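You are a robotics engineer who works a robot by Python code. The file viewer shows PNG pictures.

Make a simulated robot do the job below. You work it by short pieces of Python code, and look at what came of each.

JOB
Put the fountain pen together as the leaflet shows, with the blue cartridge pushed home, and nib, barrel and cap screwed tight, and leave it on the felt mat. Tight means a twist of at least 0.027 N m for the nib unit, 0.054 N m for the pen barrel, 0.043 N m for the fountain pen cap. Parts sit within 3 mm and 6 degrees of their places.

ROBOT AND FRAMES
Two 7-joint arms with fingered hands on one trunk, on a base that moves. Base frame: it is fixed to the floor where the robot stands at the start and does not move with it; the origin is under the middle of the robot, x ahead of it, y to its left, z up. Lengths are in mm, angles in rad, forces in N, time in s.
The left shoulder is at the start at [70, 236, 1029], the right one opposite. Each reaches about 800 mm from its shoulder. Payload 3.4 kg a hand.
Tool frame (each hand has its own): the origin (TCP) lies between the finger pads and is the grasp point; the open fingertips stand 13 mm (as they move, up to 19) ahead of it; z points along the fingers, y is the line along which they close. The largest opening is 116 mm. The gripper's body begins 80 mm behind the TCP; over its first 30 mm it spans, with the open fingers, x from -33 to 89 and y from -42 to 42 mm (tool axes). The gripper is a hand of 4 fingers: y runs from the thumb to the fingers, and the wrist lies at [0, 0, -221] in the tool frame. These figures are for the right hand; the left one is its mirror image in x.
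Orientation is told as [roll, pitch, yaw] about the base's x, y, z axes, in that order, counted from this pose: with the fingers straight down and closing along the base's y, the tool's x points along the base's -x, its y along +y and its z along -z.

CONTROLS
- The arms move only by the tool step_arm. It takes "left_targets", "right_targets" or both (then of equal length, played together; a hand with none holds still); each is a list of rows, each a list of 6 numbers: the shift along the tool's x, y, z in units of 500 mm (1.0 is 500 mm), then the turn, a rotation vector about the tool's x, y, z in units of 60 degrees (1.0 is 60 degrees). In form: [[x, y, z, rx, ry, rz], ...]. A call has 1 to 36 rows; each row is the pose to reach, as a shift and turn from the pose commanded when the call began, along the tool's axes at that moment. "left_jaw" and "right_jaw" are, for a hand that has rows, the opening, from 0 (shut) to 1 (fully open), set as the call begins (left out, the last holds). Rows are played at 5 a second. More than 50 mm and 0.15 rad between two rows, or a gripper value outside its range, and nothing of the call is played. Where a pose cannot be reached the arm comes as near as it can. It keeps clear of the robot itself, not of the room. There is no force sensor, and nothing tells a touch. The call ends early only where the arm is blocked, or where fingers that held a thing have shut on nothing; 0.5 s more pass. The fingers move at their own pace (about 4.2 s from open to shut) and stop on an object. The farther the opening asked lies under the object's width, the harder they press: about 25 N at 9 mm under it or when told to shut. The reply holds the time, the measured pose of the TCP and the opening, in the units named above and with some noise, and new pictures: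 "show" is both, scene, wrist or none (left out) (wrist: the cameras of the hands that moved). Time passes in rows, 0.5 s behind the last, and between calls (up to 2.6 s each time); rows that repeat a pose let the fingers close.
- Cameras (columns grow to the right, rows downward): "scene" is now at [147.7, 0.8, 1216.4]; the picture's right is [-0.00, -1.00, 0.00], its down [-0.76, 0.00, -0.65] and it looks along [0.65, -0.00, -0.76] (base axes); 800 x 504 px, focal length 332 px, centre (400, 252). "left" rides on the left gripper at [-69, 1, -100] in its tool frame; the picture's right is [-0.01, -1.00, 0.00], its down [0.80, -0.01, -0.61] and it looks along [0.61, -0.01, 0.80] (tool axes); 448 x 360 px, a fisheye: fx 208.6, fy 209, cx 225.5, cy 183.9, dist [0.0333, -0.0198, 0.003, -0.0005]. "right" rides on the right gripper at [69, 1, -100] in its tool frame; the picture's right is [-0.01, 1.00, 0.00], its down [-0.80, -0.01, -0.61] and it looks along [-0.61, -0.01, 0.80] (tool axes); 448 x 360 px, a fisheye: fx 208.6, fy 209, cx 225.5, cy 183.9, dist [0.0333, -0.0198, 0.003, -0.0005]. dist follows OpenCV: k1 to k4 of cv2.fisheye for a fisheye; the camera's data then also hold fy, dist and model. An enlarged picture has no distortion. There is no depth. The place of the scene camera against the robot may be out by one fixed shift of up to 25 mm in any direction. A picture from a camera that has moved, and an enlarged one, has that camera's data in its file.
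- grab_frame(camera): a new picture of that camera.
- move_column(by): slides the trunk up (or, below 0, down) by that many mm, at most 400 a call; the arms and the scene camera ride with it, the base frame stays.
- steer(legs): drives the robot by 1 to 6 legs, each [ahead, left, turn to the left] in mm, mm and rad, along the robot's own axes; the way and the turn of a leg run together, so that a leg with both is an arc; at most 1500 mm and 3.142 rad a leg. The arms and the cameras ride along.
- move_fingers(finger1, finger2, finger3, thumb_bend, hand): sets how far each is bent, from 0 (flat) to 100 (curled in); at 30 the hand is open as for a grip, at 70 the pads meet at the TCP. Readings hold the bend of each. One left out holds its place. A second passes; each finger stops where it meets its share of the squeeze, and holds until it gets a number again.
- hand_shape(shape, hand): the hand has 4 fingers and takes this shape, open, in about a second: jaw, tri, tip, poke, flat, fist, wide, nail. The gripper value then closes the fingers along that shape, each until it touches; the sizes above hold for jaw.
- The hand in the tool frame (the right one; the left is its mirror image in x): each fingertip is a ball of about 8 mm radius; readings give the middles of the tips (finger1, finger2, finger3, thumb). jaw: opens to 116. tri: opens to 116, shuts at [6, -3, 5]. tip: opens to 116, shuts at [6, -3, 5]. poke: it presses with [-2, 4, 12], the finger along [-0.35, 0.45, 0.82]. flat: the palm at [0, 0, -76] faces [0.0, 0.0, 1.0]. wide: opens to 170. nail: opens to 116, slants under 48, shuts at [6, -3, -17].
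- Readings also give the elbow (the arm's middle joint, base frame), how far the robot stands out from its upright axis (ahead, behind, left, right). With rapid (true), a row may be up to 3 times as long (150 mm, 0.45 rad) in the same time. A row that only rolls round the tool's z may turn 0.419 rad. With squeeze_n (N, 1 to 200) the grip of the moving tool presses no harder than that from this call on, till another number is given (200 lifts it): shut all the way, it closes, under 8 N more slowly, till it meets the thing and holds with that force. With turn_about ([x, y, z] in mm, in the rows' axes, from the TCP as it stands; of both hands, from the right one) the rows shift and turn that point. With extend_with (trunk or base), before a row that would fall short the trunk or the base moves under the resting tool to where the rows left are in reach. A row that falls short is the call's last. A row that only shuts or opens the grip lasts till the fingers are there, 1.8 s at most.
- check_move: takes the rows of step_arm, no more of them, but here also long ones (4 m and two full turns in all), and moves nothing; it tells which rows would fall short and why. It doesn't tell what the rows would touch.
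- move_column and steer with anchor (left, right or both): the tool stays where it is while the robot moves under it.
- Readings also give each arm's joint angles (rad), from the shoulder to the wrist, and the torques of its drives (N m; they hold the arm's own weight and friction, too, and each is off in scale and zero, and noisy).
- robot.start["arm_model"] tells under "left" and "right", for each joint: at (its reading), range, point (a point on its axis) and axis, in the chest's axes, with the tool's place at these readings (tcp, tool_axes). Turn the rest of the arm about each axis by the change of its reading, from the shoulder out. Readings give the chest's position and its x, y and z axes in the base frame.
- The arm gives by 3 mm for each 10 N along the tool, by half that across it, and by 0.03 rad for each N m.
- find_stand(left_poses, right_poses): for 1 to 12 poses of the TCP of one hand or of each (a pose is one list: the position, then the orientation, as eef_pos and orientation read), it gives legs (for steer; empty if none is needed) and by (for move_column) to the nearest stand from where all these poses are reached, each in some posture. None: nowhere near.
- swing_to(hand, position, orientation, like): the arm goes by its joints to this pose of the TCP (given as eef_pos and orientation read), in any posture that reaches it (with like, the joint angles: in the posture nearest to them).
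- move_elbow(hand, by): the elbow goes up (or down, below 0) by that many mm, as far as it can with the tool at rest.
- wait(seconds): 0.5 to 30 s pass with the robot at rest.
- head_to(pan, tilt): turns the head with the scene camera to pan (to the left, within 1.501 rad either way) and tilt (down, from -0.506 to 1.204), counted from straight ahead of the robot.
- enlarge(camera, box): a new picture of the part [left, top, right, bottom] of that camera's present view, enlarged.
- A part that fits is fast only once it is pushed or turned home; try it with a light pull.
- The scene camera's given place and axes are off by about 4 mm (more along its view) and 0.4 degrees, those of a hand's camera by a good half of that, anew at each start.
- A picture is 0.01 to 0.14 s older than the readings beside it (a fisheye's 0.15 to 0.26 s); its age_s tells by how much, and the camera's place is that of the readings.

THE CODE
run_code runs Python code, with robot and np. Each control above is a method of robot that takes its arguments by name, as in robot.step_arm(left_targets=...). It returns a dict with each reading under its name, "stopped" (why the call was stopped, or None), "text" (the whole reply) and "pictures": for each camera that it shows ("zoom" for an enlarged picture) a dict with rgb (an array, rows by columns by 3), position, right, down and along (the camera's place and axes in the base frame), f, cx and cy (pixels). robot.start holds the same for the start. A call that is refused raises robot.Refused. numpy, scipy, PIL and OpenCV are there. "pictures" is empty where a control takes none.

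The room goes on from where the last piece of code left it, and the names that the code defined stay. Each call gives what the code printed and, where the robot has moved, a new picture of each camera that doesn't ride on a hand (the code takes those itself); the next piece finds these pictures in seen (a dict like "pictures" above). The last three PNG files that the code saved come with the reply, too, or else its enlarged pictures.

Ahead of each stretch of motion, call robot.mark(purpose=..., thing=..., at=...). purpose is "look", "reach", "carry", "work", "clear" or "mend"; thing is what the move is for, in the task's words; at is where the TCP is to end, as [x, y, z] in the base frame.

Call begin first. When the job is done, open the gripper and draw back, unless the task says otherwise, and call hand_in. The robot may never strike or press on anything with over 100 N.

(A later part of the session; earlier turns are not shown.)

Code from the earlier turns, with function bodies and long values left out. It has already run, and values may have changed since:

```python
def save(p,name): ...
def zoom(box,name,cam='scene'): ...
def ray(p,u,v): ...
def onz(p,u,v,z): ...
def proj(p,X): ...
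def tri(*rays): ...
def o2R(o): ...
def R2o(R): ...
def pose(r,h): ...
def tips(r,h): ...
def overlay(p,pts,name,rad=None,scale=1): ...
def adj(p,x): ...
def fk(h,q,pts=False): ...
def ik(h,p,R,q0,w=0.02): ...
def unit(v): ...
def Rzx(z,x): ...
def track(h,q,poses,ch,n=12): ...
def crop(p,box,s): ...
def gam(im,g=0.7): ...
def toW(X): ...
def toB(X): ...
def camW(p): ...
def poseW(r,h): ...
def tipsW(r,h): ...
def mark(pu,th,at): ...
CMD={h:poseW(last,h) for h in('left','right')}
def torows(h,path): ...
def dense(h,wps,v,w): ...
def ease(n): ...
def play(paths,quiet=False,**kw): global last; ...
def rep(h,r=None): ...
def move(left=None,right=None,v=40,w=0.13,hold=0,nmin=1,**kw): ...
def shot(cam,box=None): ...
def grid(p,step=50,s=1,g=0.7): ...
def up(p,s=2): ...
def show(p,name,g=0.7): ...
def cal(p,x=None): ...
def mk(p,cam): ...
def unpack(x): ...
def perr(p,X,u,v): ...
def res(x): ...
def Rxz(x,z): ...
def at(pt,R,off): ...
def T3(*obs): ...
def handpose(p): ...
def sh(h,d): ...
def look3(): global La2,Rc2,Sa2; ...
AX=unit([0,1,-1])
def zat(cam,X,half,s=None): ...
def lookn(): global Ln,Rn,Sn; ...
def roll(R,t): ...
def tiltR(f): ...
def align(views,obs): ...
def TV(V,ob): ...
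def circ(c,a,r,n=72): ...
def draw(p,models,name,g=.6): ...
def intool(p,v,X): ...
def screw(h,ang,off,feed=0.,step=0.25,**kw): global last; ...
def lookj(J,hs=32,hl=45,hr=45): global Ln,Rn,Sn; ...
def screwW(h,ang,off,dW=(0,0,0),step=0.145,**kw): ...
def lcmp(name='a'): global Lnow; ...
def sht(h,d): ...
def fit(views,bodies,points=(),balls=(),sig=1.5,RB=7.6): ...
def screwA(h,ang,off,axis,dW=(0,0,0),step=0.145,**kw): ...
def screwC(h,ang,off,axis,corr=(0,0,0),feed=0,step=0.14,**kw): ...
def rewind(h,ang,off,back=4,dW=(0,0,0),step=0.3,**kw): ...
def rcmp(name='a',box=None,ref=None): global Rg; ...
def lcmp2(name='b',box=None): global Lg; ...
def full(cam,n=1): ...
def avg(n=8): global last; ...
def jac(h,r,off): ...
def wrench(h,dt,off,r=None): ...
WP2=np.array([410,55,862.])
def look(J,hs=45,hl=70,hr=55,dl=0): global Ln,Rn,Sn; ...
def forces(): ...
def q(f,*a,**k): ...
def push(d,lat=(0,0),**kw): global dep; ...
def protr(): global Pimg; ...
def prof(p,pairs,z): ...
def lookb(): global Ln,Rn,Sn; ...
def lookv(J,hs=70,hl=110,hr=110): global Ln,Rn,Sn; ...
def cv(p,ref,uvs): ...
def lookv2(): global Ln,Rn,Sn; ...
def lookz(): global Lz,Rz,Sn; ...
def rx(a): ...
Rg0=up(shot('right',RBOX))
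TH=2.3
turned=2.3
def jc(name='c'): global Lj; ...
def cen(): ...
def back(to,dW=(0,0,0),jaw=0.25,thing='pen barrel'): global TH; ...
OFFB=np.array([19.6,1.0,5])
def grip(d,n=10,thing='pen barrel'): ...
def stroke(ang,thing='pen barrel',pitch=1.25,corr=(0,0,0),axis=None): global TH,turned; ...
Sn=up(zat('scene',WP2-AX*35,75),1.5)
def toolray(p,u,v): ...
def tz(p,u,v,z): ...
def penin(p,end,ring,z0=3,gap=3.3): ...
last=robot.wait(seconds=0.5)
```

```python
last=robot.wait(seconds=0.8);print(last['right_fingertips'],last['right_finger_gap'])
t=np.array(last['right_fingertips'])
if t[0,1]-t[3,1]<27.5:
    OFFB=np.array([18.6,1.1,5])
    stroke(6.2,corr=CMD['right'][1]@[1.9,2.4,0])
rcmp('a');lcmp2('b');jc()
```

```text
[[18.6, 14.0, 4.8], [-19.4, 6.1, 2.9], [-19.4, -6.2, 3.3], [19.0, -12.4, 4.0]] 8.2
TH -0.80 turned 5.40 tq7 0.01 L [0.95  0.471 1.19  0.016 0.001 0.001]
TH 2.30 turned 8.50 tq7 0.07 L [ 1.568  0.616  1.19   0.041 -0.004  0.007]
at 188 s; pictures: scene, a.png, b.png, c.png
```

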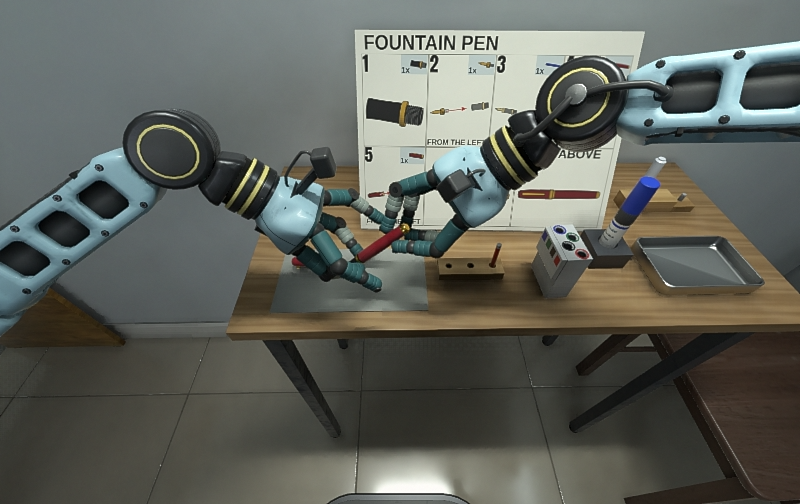

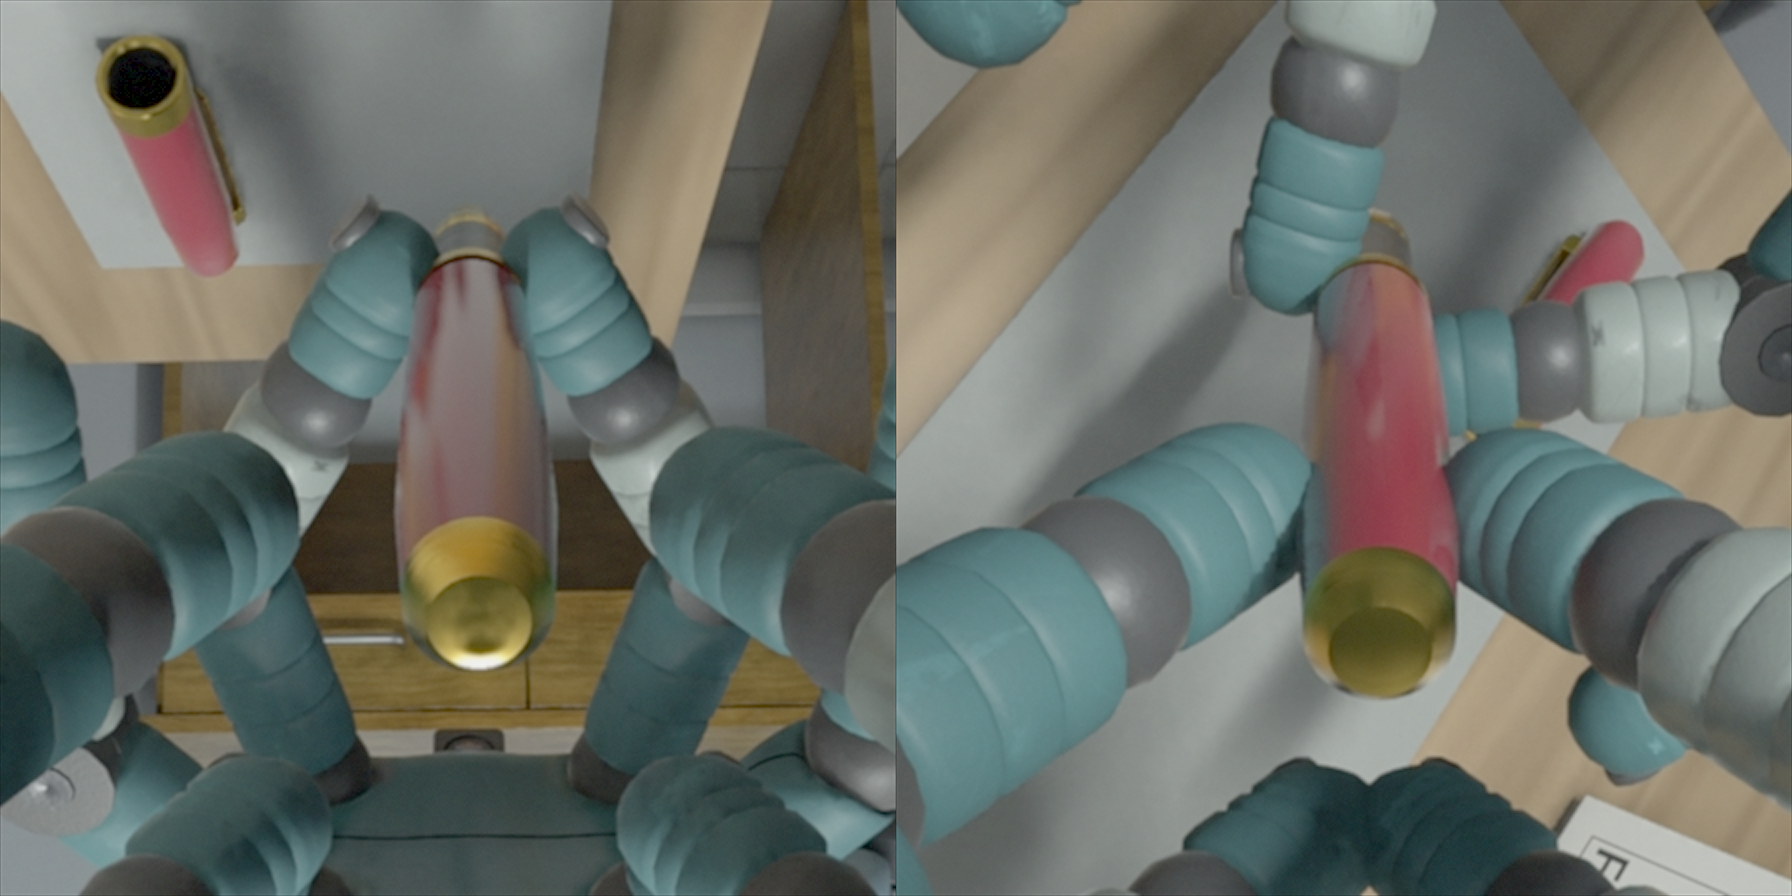

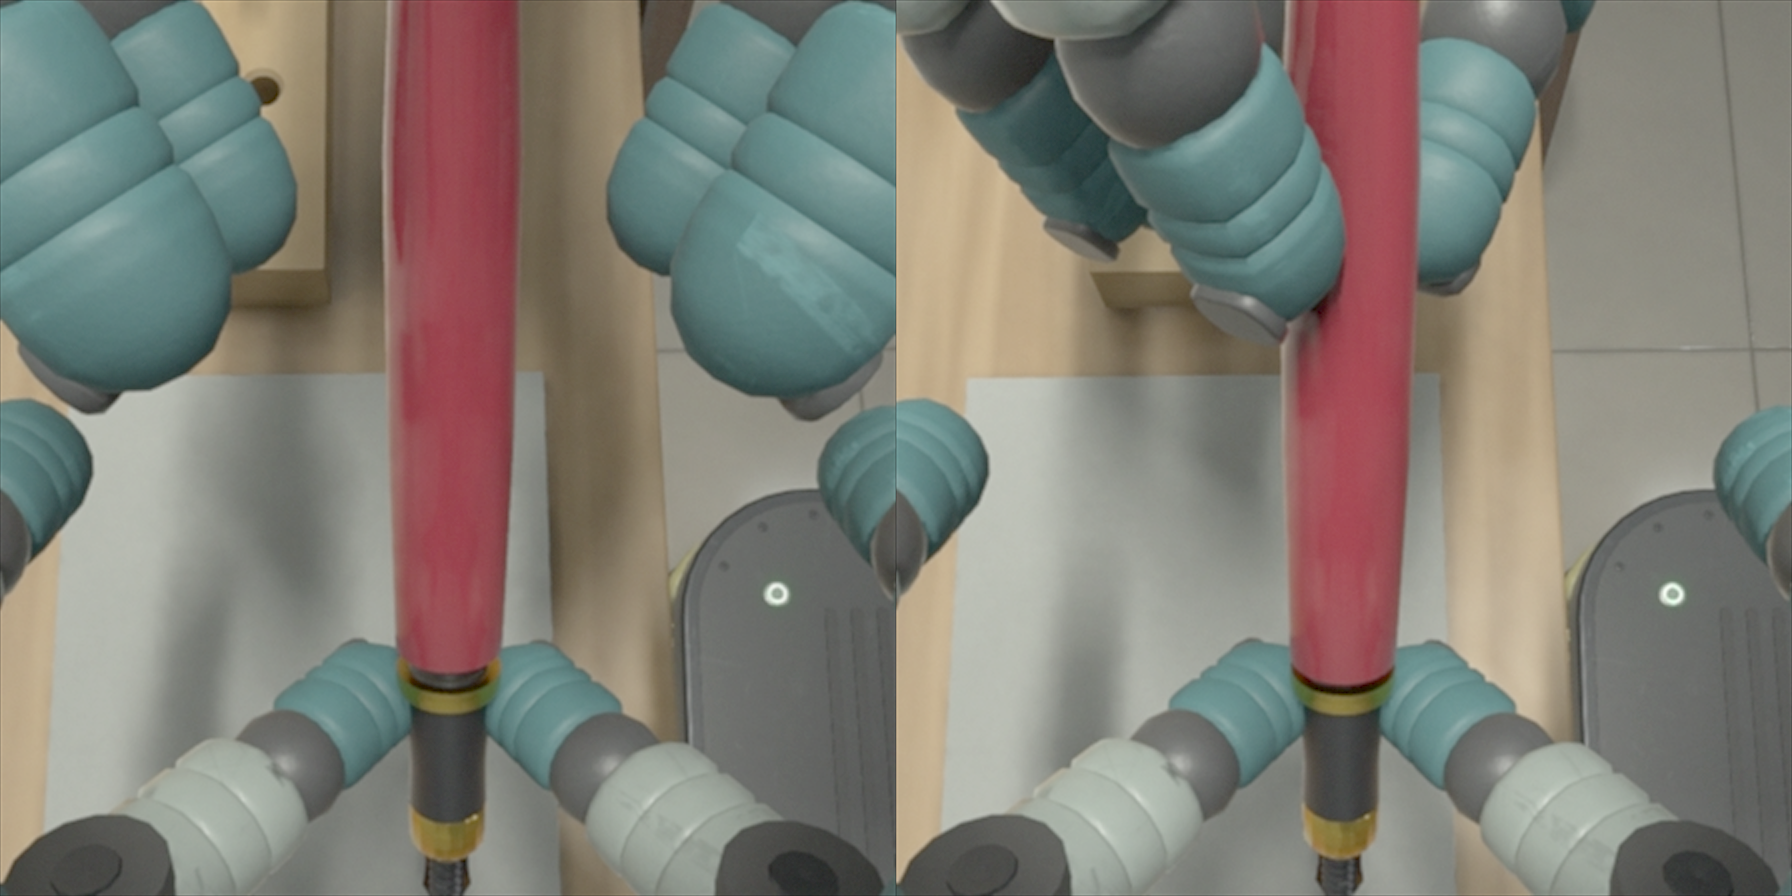

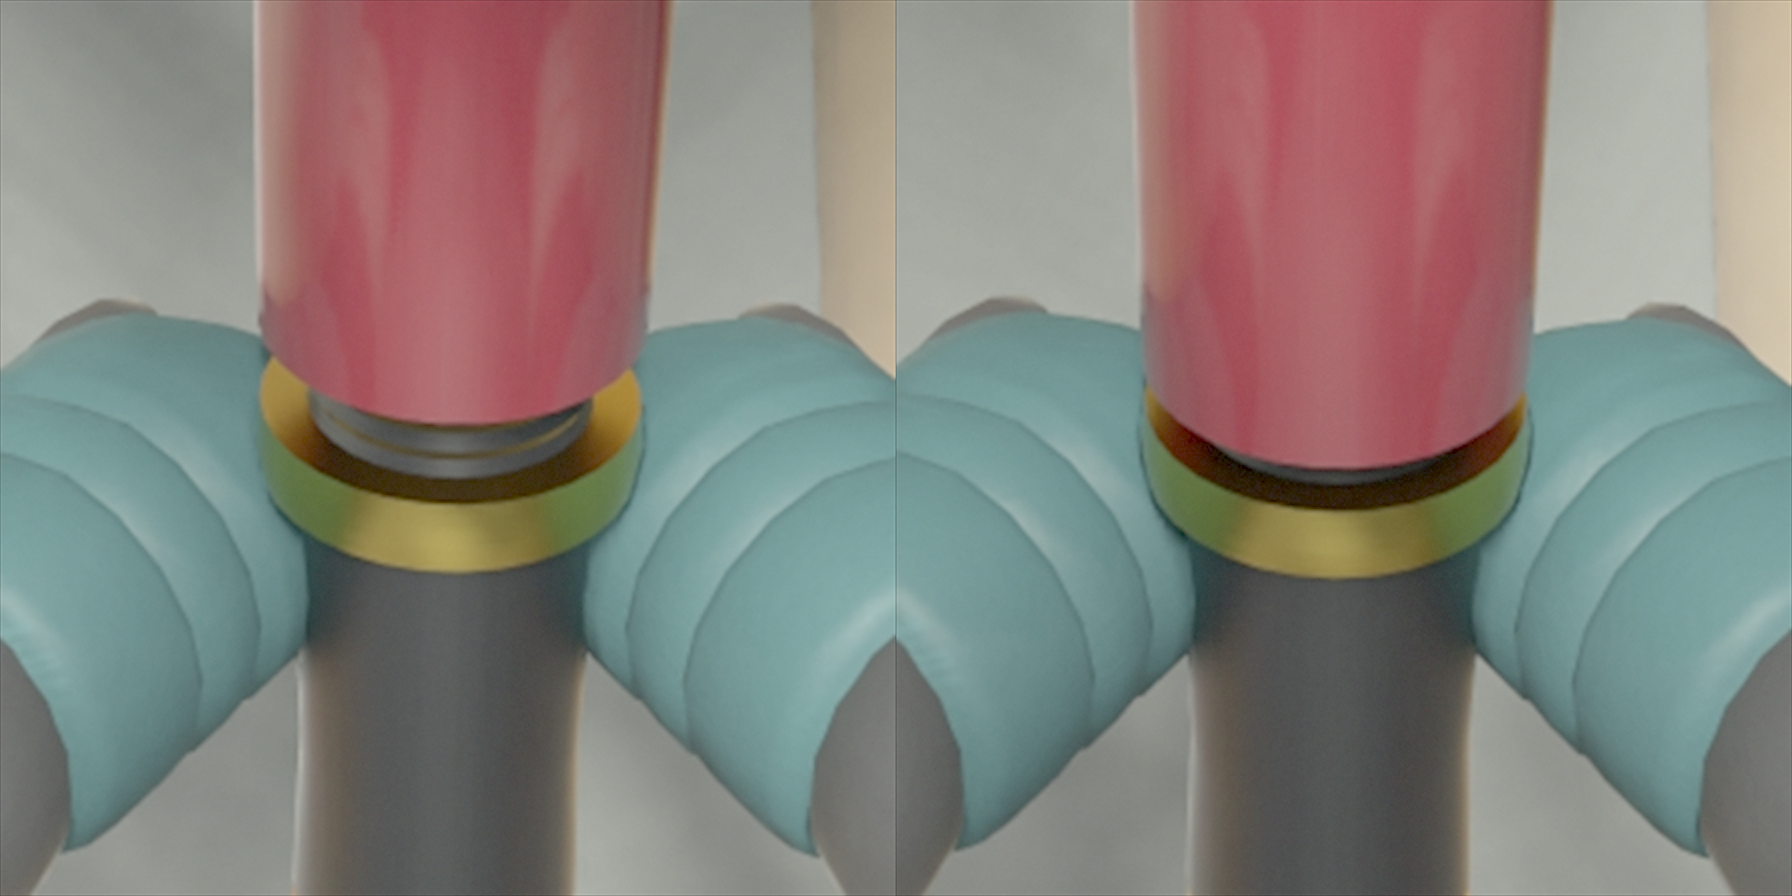

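```python
Rg0=Rg
back(-3.9,dW=CMD['right'][1]@[-.7,0,0])
rcmp('a');lcmp2('b')
```

```text
["right joints allow a turn about the tool's z of: [6.283, -0.175]"]
right p [422.9  -3.4 907.2] err [-0.6  0.2  1. ] [-0.004  0.001  0.   ] gap 29.3 bend [60.0, 60.0, 60.0, 60.0] 
  tips [[19.2, 22.9, 5.0], [-19.3, 21.8, 5.0], [-19.6, -22.3, 3.6], [19.5, -23.4, 4.7]] 
  q [1.428, 0.833, -1.292, 1.979, -1.241, 1.063, -2.827] tq [9.92, 0.31, 6.73, 0.85, 0.23, -0.42, 0.02] chest z 1027.4
at 194 s; pictures: scene, a.png, b.png
```

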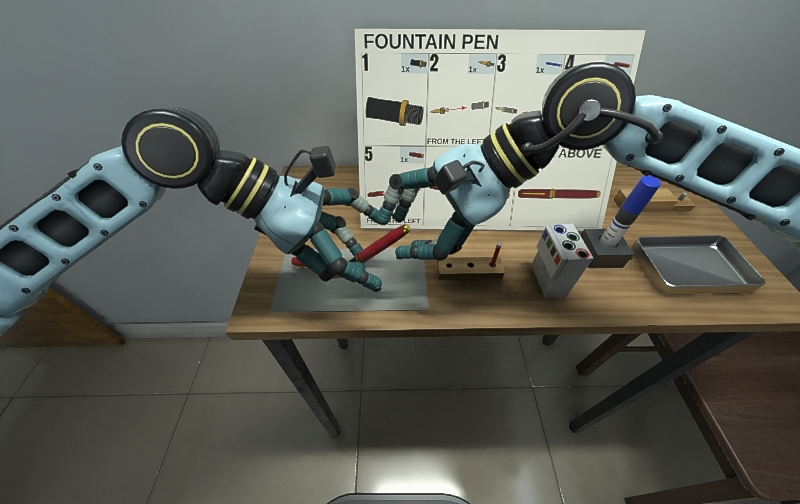

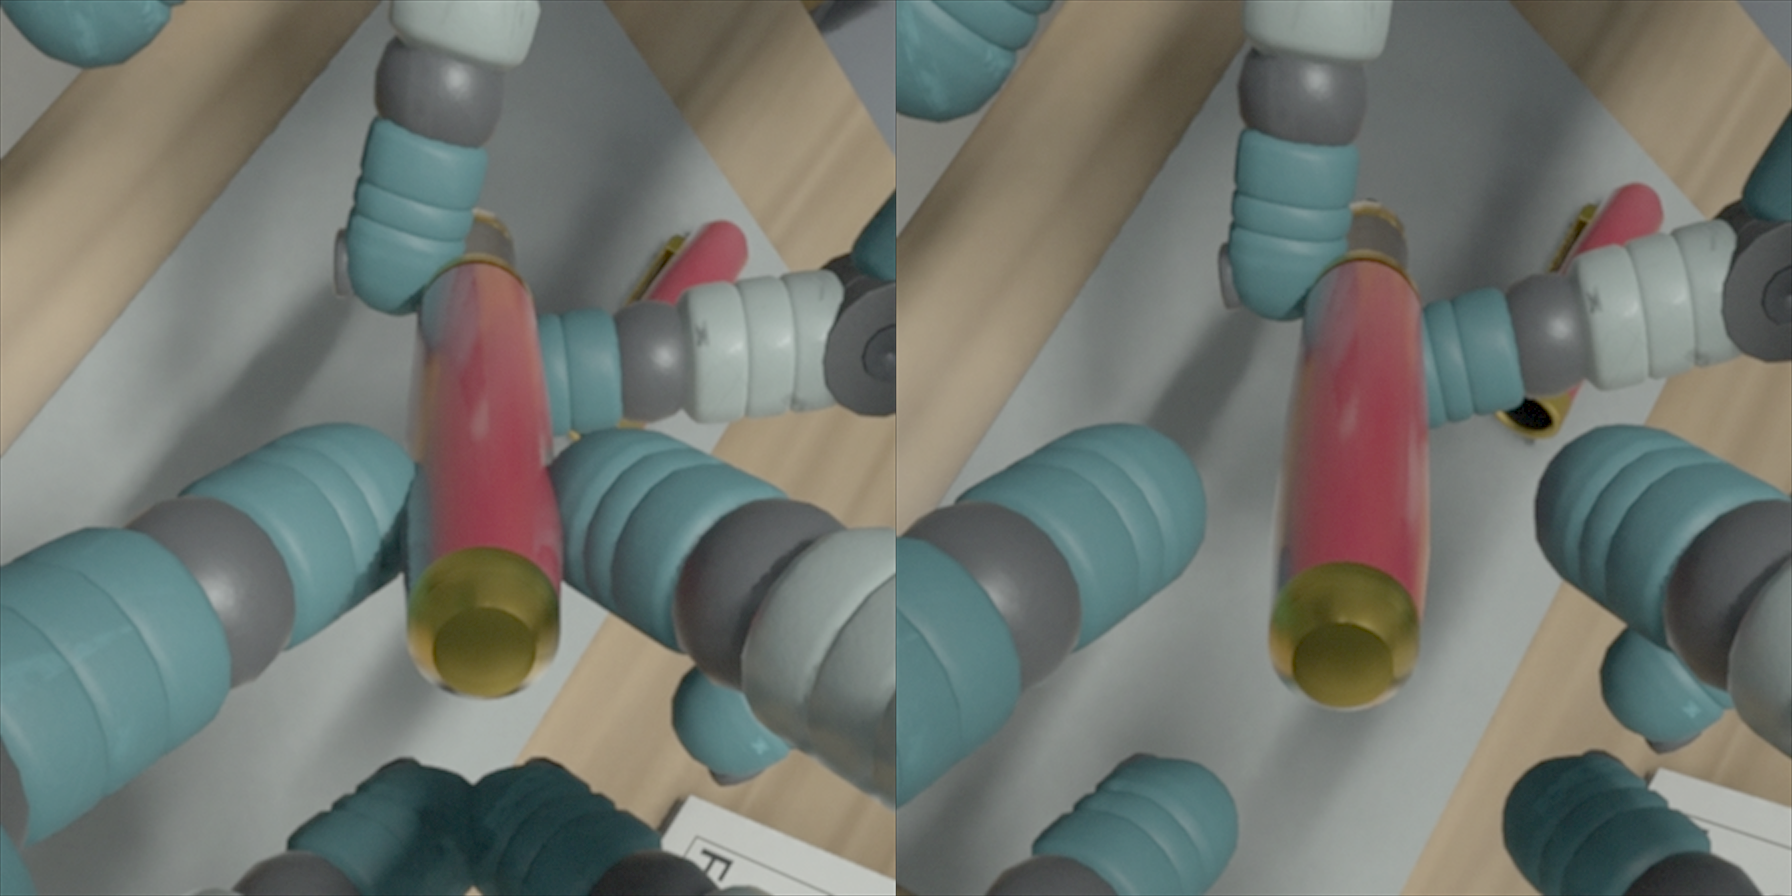

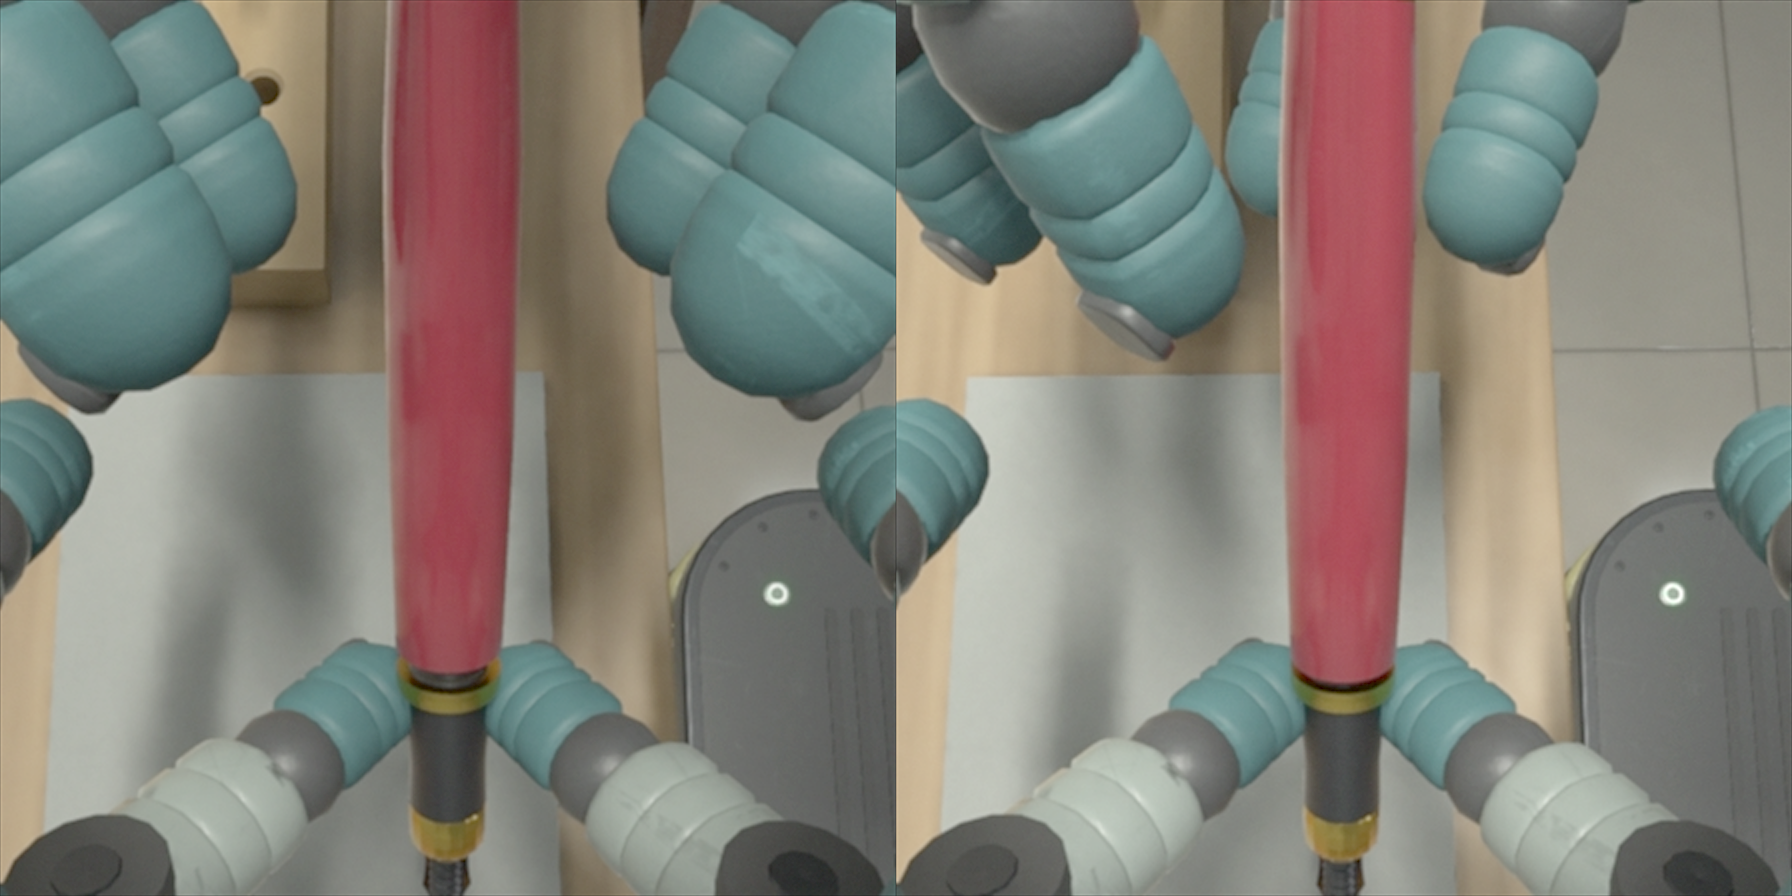

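```python
c,r=penin(Rg,(447,665),(472,251),gap=2)
def grip(d,n=10,thing='pen barrel'):
    tg=sht('right',d);mark('reach',thing,tg[0])
    if np.linalg.norm(d)>.3: q(move,right=[tg])
    q(move,right=[CMD['right']],right_jaw=0,squeeze_n=n);print(last['right_fingertips'],last['right_finger_gap'])
d=np.array([19.6-c[0],.3-c[1],0]);grip(d)
t=np.array(last['right_fingertips'])
if t[0,1]-t[3,1]<27.5:
    OFFB=np.array([19.5,(t[0,1]+t[3,1])/2,5])
    co=r+[.55,-.85,0]-d-OFFB;co[2]=0;print(d,co)
    stroke(6.2,corr=CMD['right'][1]@co)
rcmp('a');lcmp2('b');jc()
```

```text
end [ 17.7  -2.5 -20. ] ring [18.3  0.4 65. ] pinch [17.9 -1.7  3. ] axis [0.006 0.034 0.999]
[[19.9, 13.5, 4.3], [-19.7, 4.9, 4.1], [-19.2, -7.9, 4.8], [18.8, -11.9, 3.6]] 7.0
[1.726 1.994 0.   ] [-2.4   -3.219  0.   ]
TH -0.80 turned 11.60 tq7 0.07 L [ 0.784  1.236  1.62   0.039 -0.001 -0.003]
TH 2.30 turned 14.70 tq7 0.03 L [ 0.343  0.575  1.563  0.071 -0.     0.064]
at 208 s; pictures: scene, a.png, b.png, c.png
```

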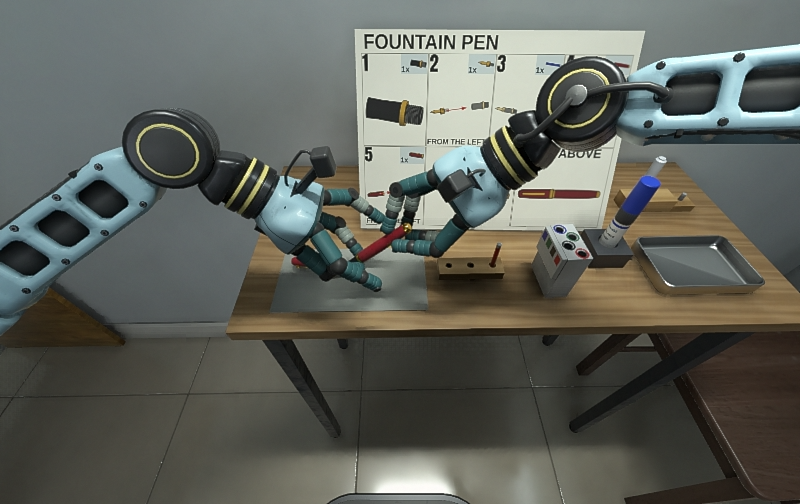

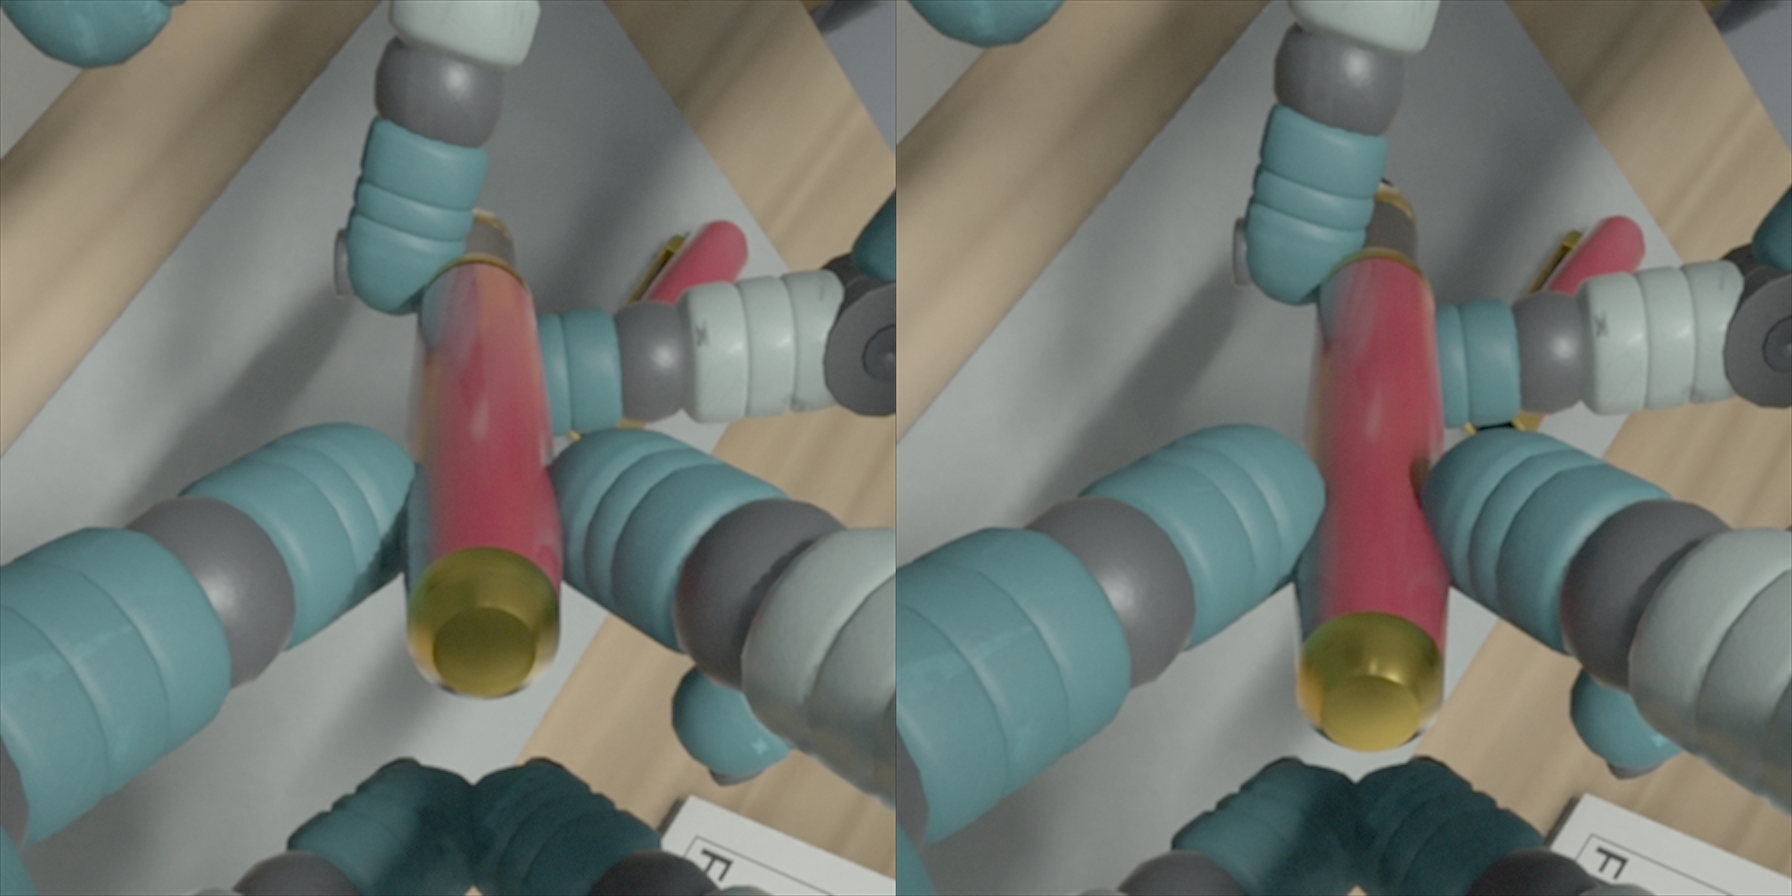

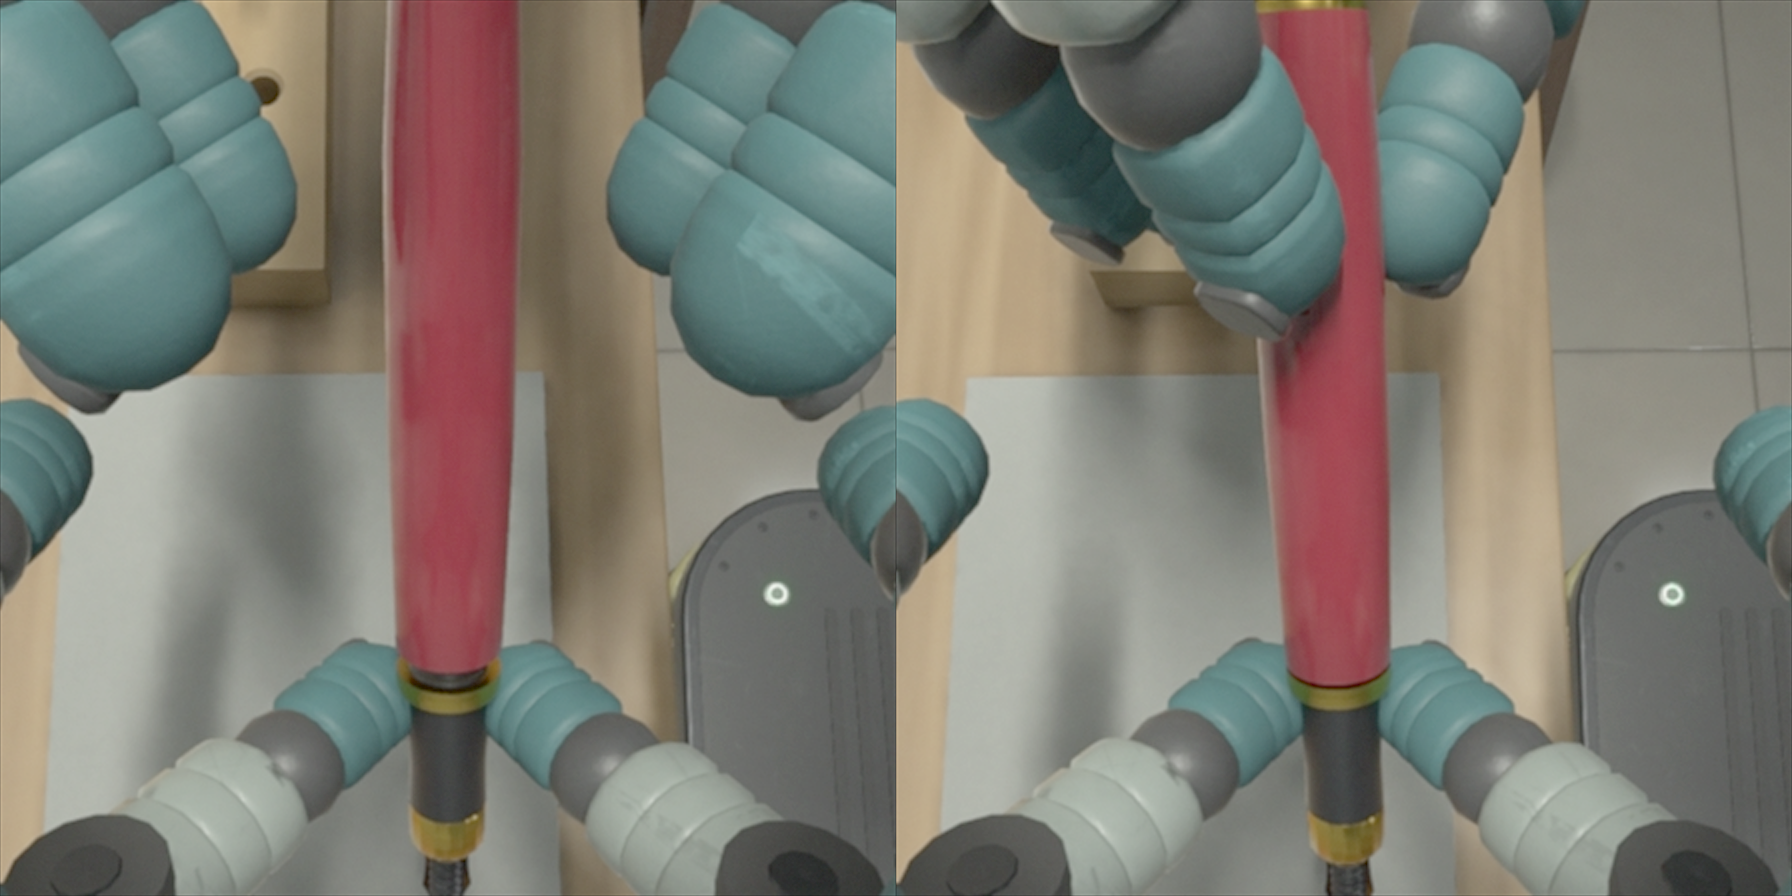

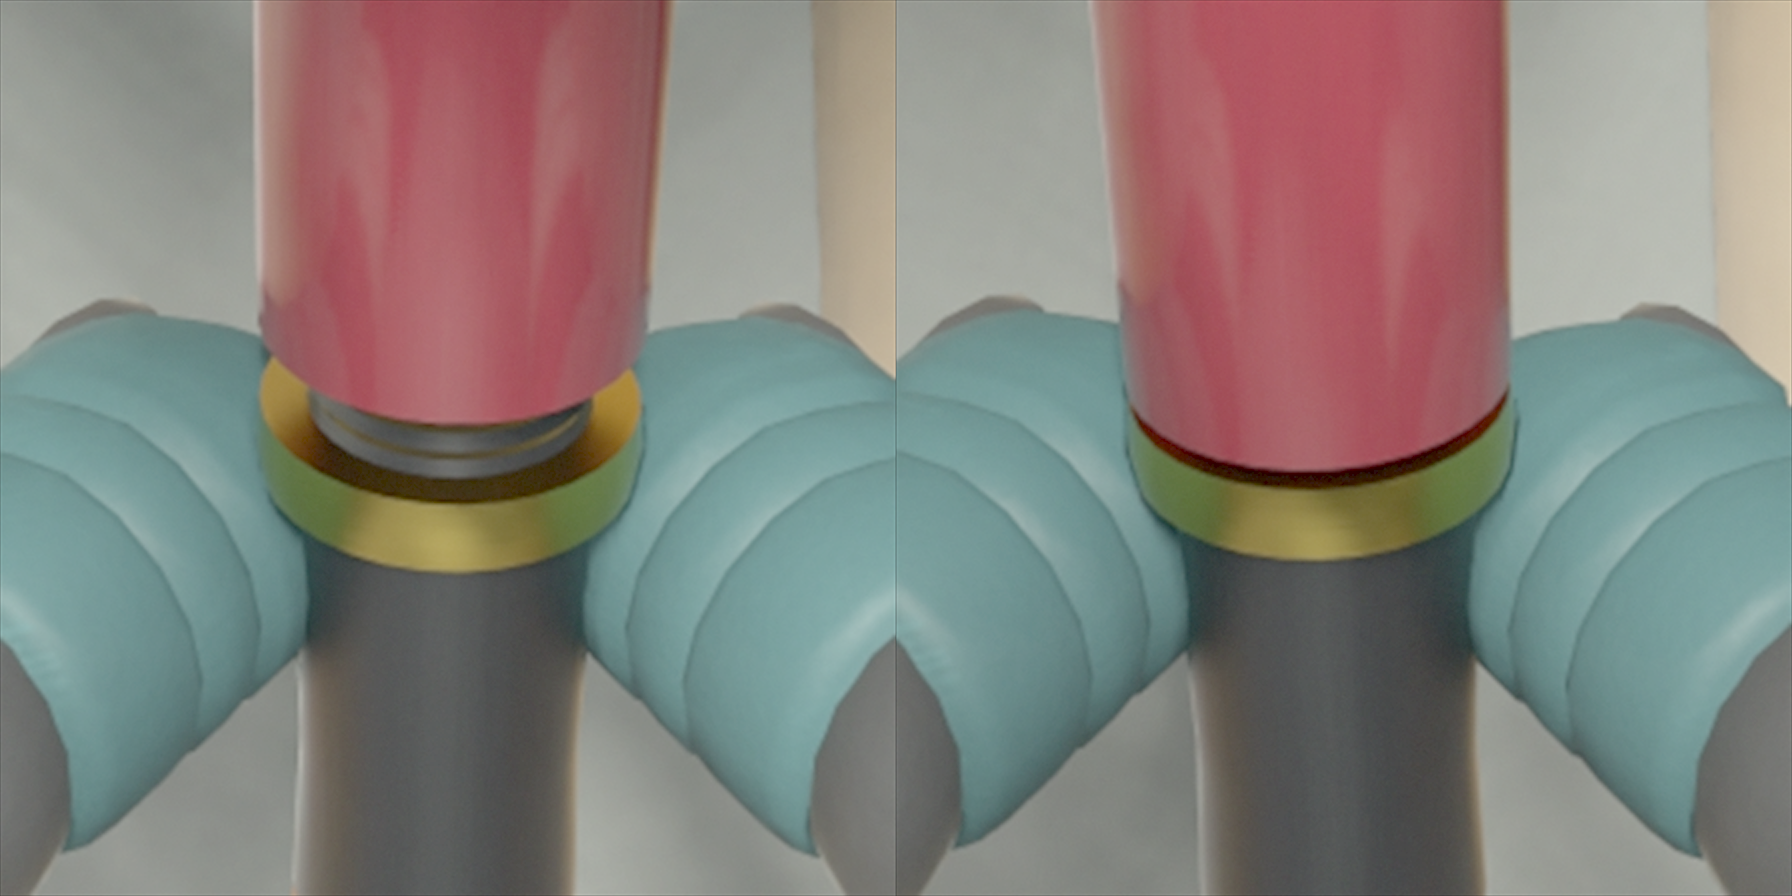

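```python
penin(Rg,(474,712),(487,249),gap=.8)
back(-3.9,dW=CMD['right'][1]@[-3.5,-1.5,0])
rcmp('a');lcmp2('b')
```

```text
end [ 13.4  -0.4 -20. ] ring [18.8  2.3 63.8] pinch [14.9  0.3  2.9] axis [0.065 0.032 0.997]
["right joints allow a turn about the tool's z of: [6.283, -0.175]"]
right p [424.   -7.  903.1] err [-0.7 -0.9  1.1] [ 0.002 -0.001  0.002] gap 29.2 bend [60.0, 60.0, 60.0, 60.0] 
  tips [[18.9, 23.0, 4.3], [-19.2, 22.3, 5.1], [-18.8, -22.7, 5.2], [18.6, -22.6, 5.1]] 
  q [1.419, 0.85, -1.306, 1.986, -1.241, 1.045, -2.848] tq [9.6, 0.26, 6.6, 0.94, 0.23, -0.49, -0.01] chest z 1028.0
at 214 s; pictures: scene, a.png, b.png
```

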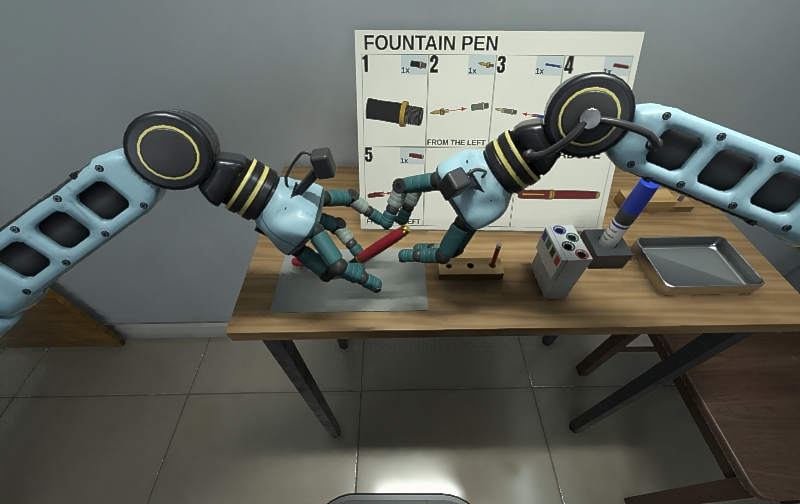

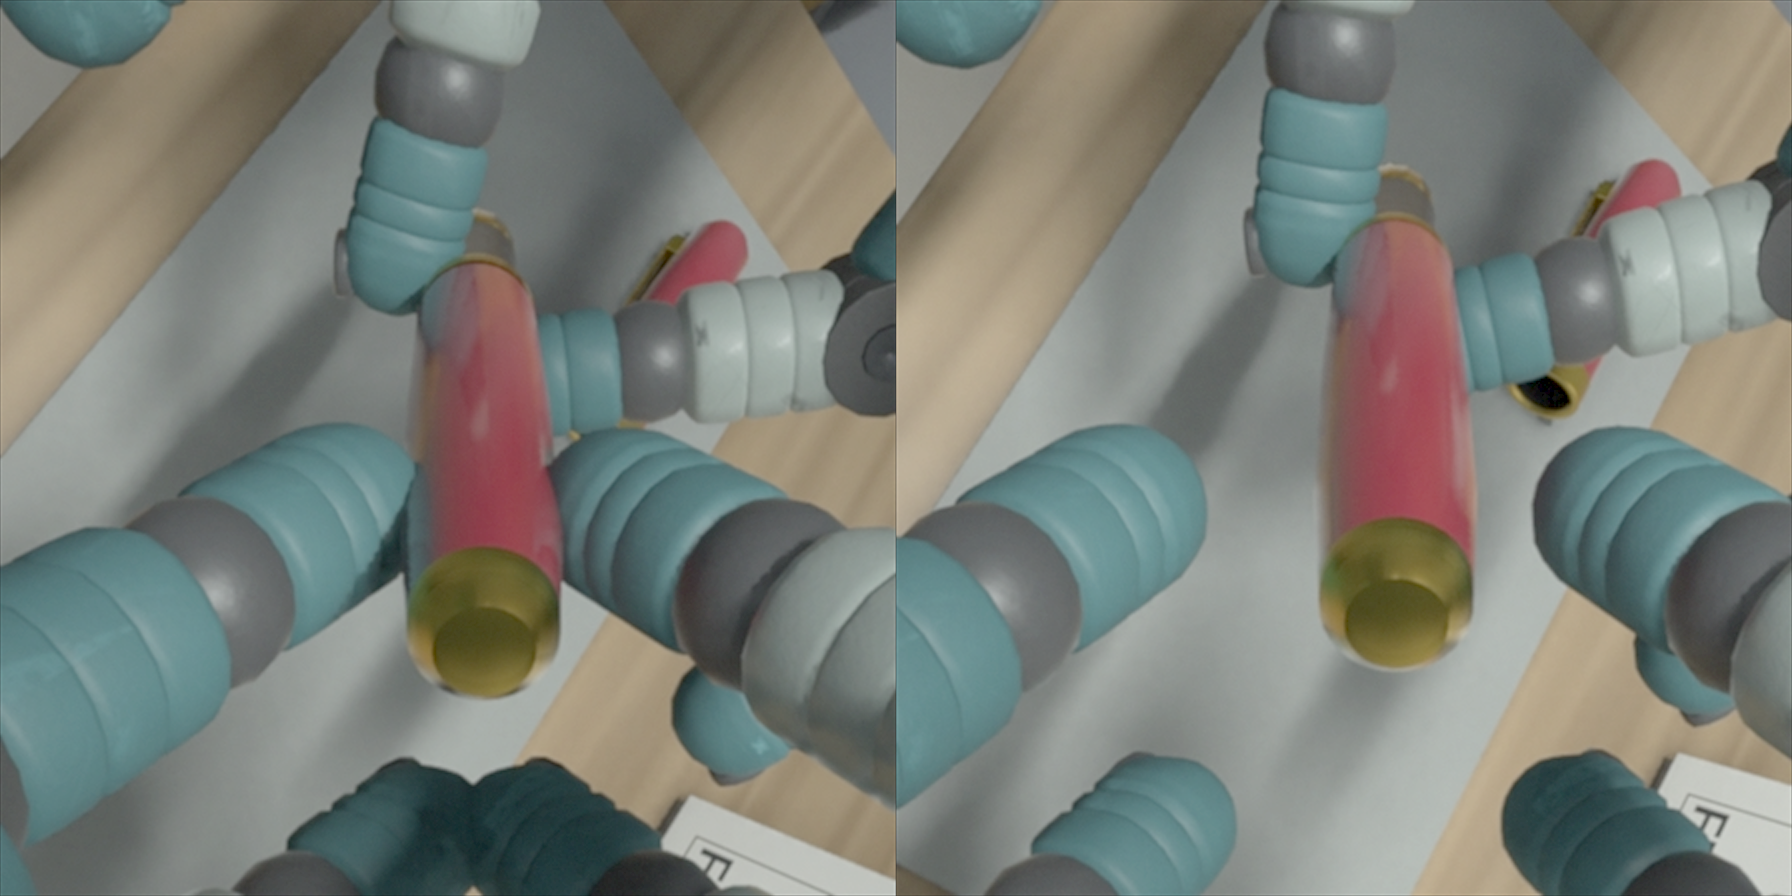

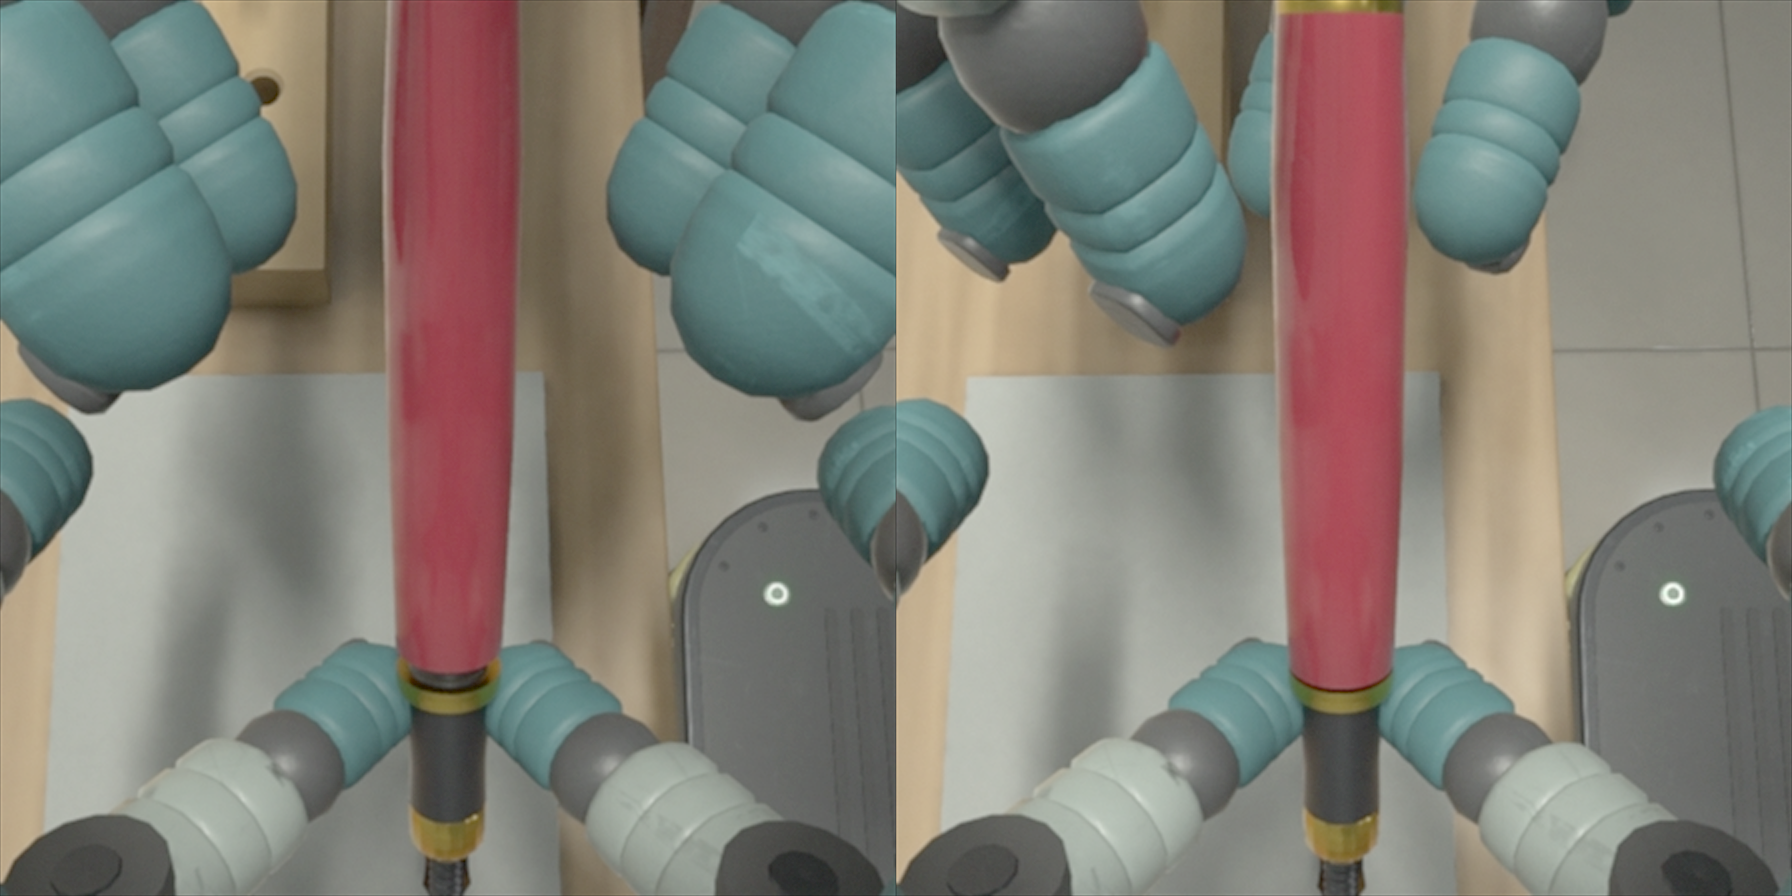

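```python
c,r=penin(Rg,(500,622),(503,212),gap=.8)
d=np.array([c[0]-19.9,c[1]-.6,0]);print(d);grip(d,n=200)
rcmp('a');lcmp2('b');rep('right')
```

```text
end [ 21.5   1.5 -20. ] ring [23.1  4.2 63.8] pinch [21.9  2.3  3. ] axis [0.02  0.032 0.999]
[2.01  1.661 0.   ]
[[18.5, 14.0, 4.2], [-18.7, 5.6, 4.0], [-20.0, -4.1, 2.8], [19.2, -9.5, 3.9]] 7.2
right p [424.4  -4.7 903.5] err [-0.2 -0.4 -0.3] [-0.    -0.001  0.002] gap 7.2 bend [66.0, 72.0, 72.0, 67.0] 
  tips [[18.5, 14.0, 4.2], [-18.7, 5.6, 4.0], [-20.0, -4.1, 2.8], [19.2, -9.5, 3.9]] 
  q [1.424, 0.841, -1.304, 1.984, -1.243, 1.047, -2.838] tq [10.28, 0.37, 6.93, 0.9, 0.26, -0.45, 0.05] chest z 1028.0
at 216 s; pictures: scene, a.png, b.png
```

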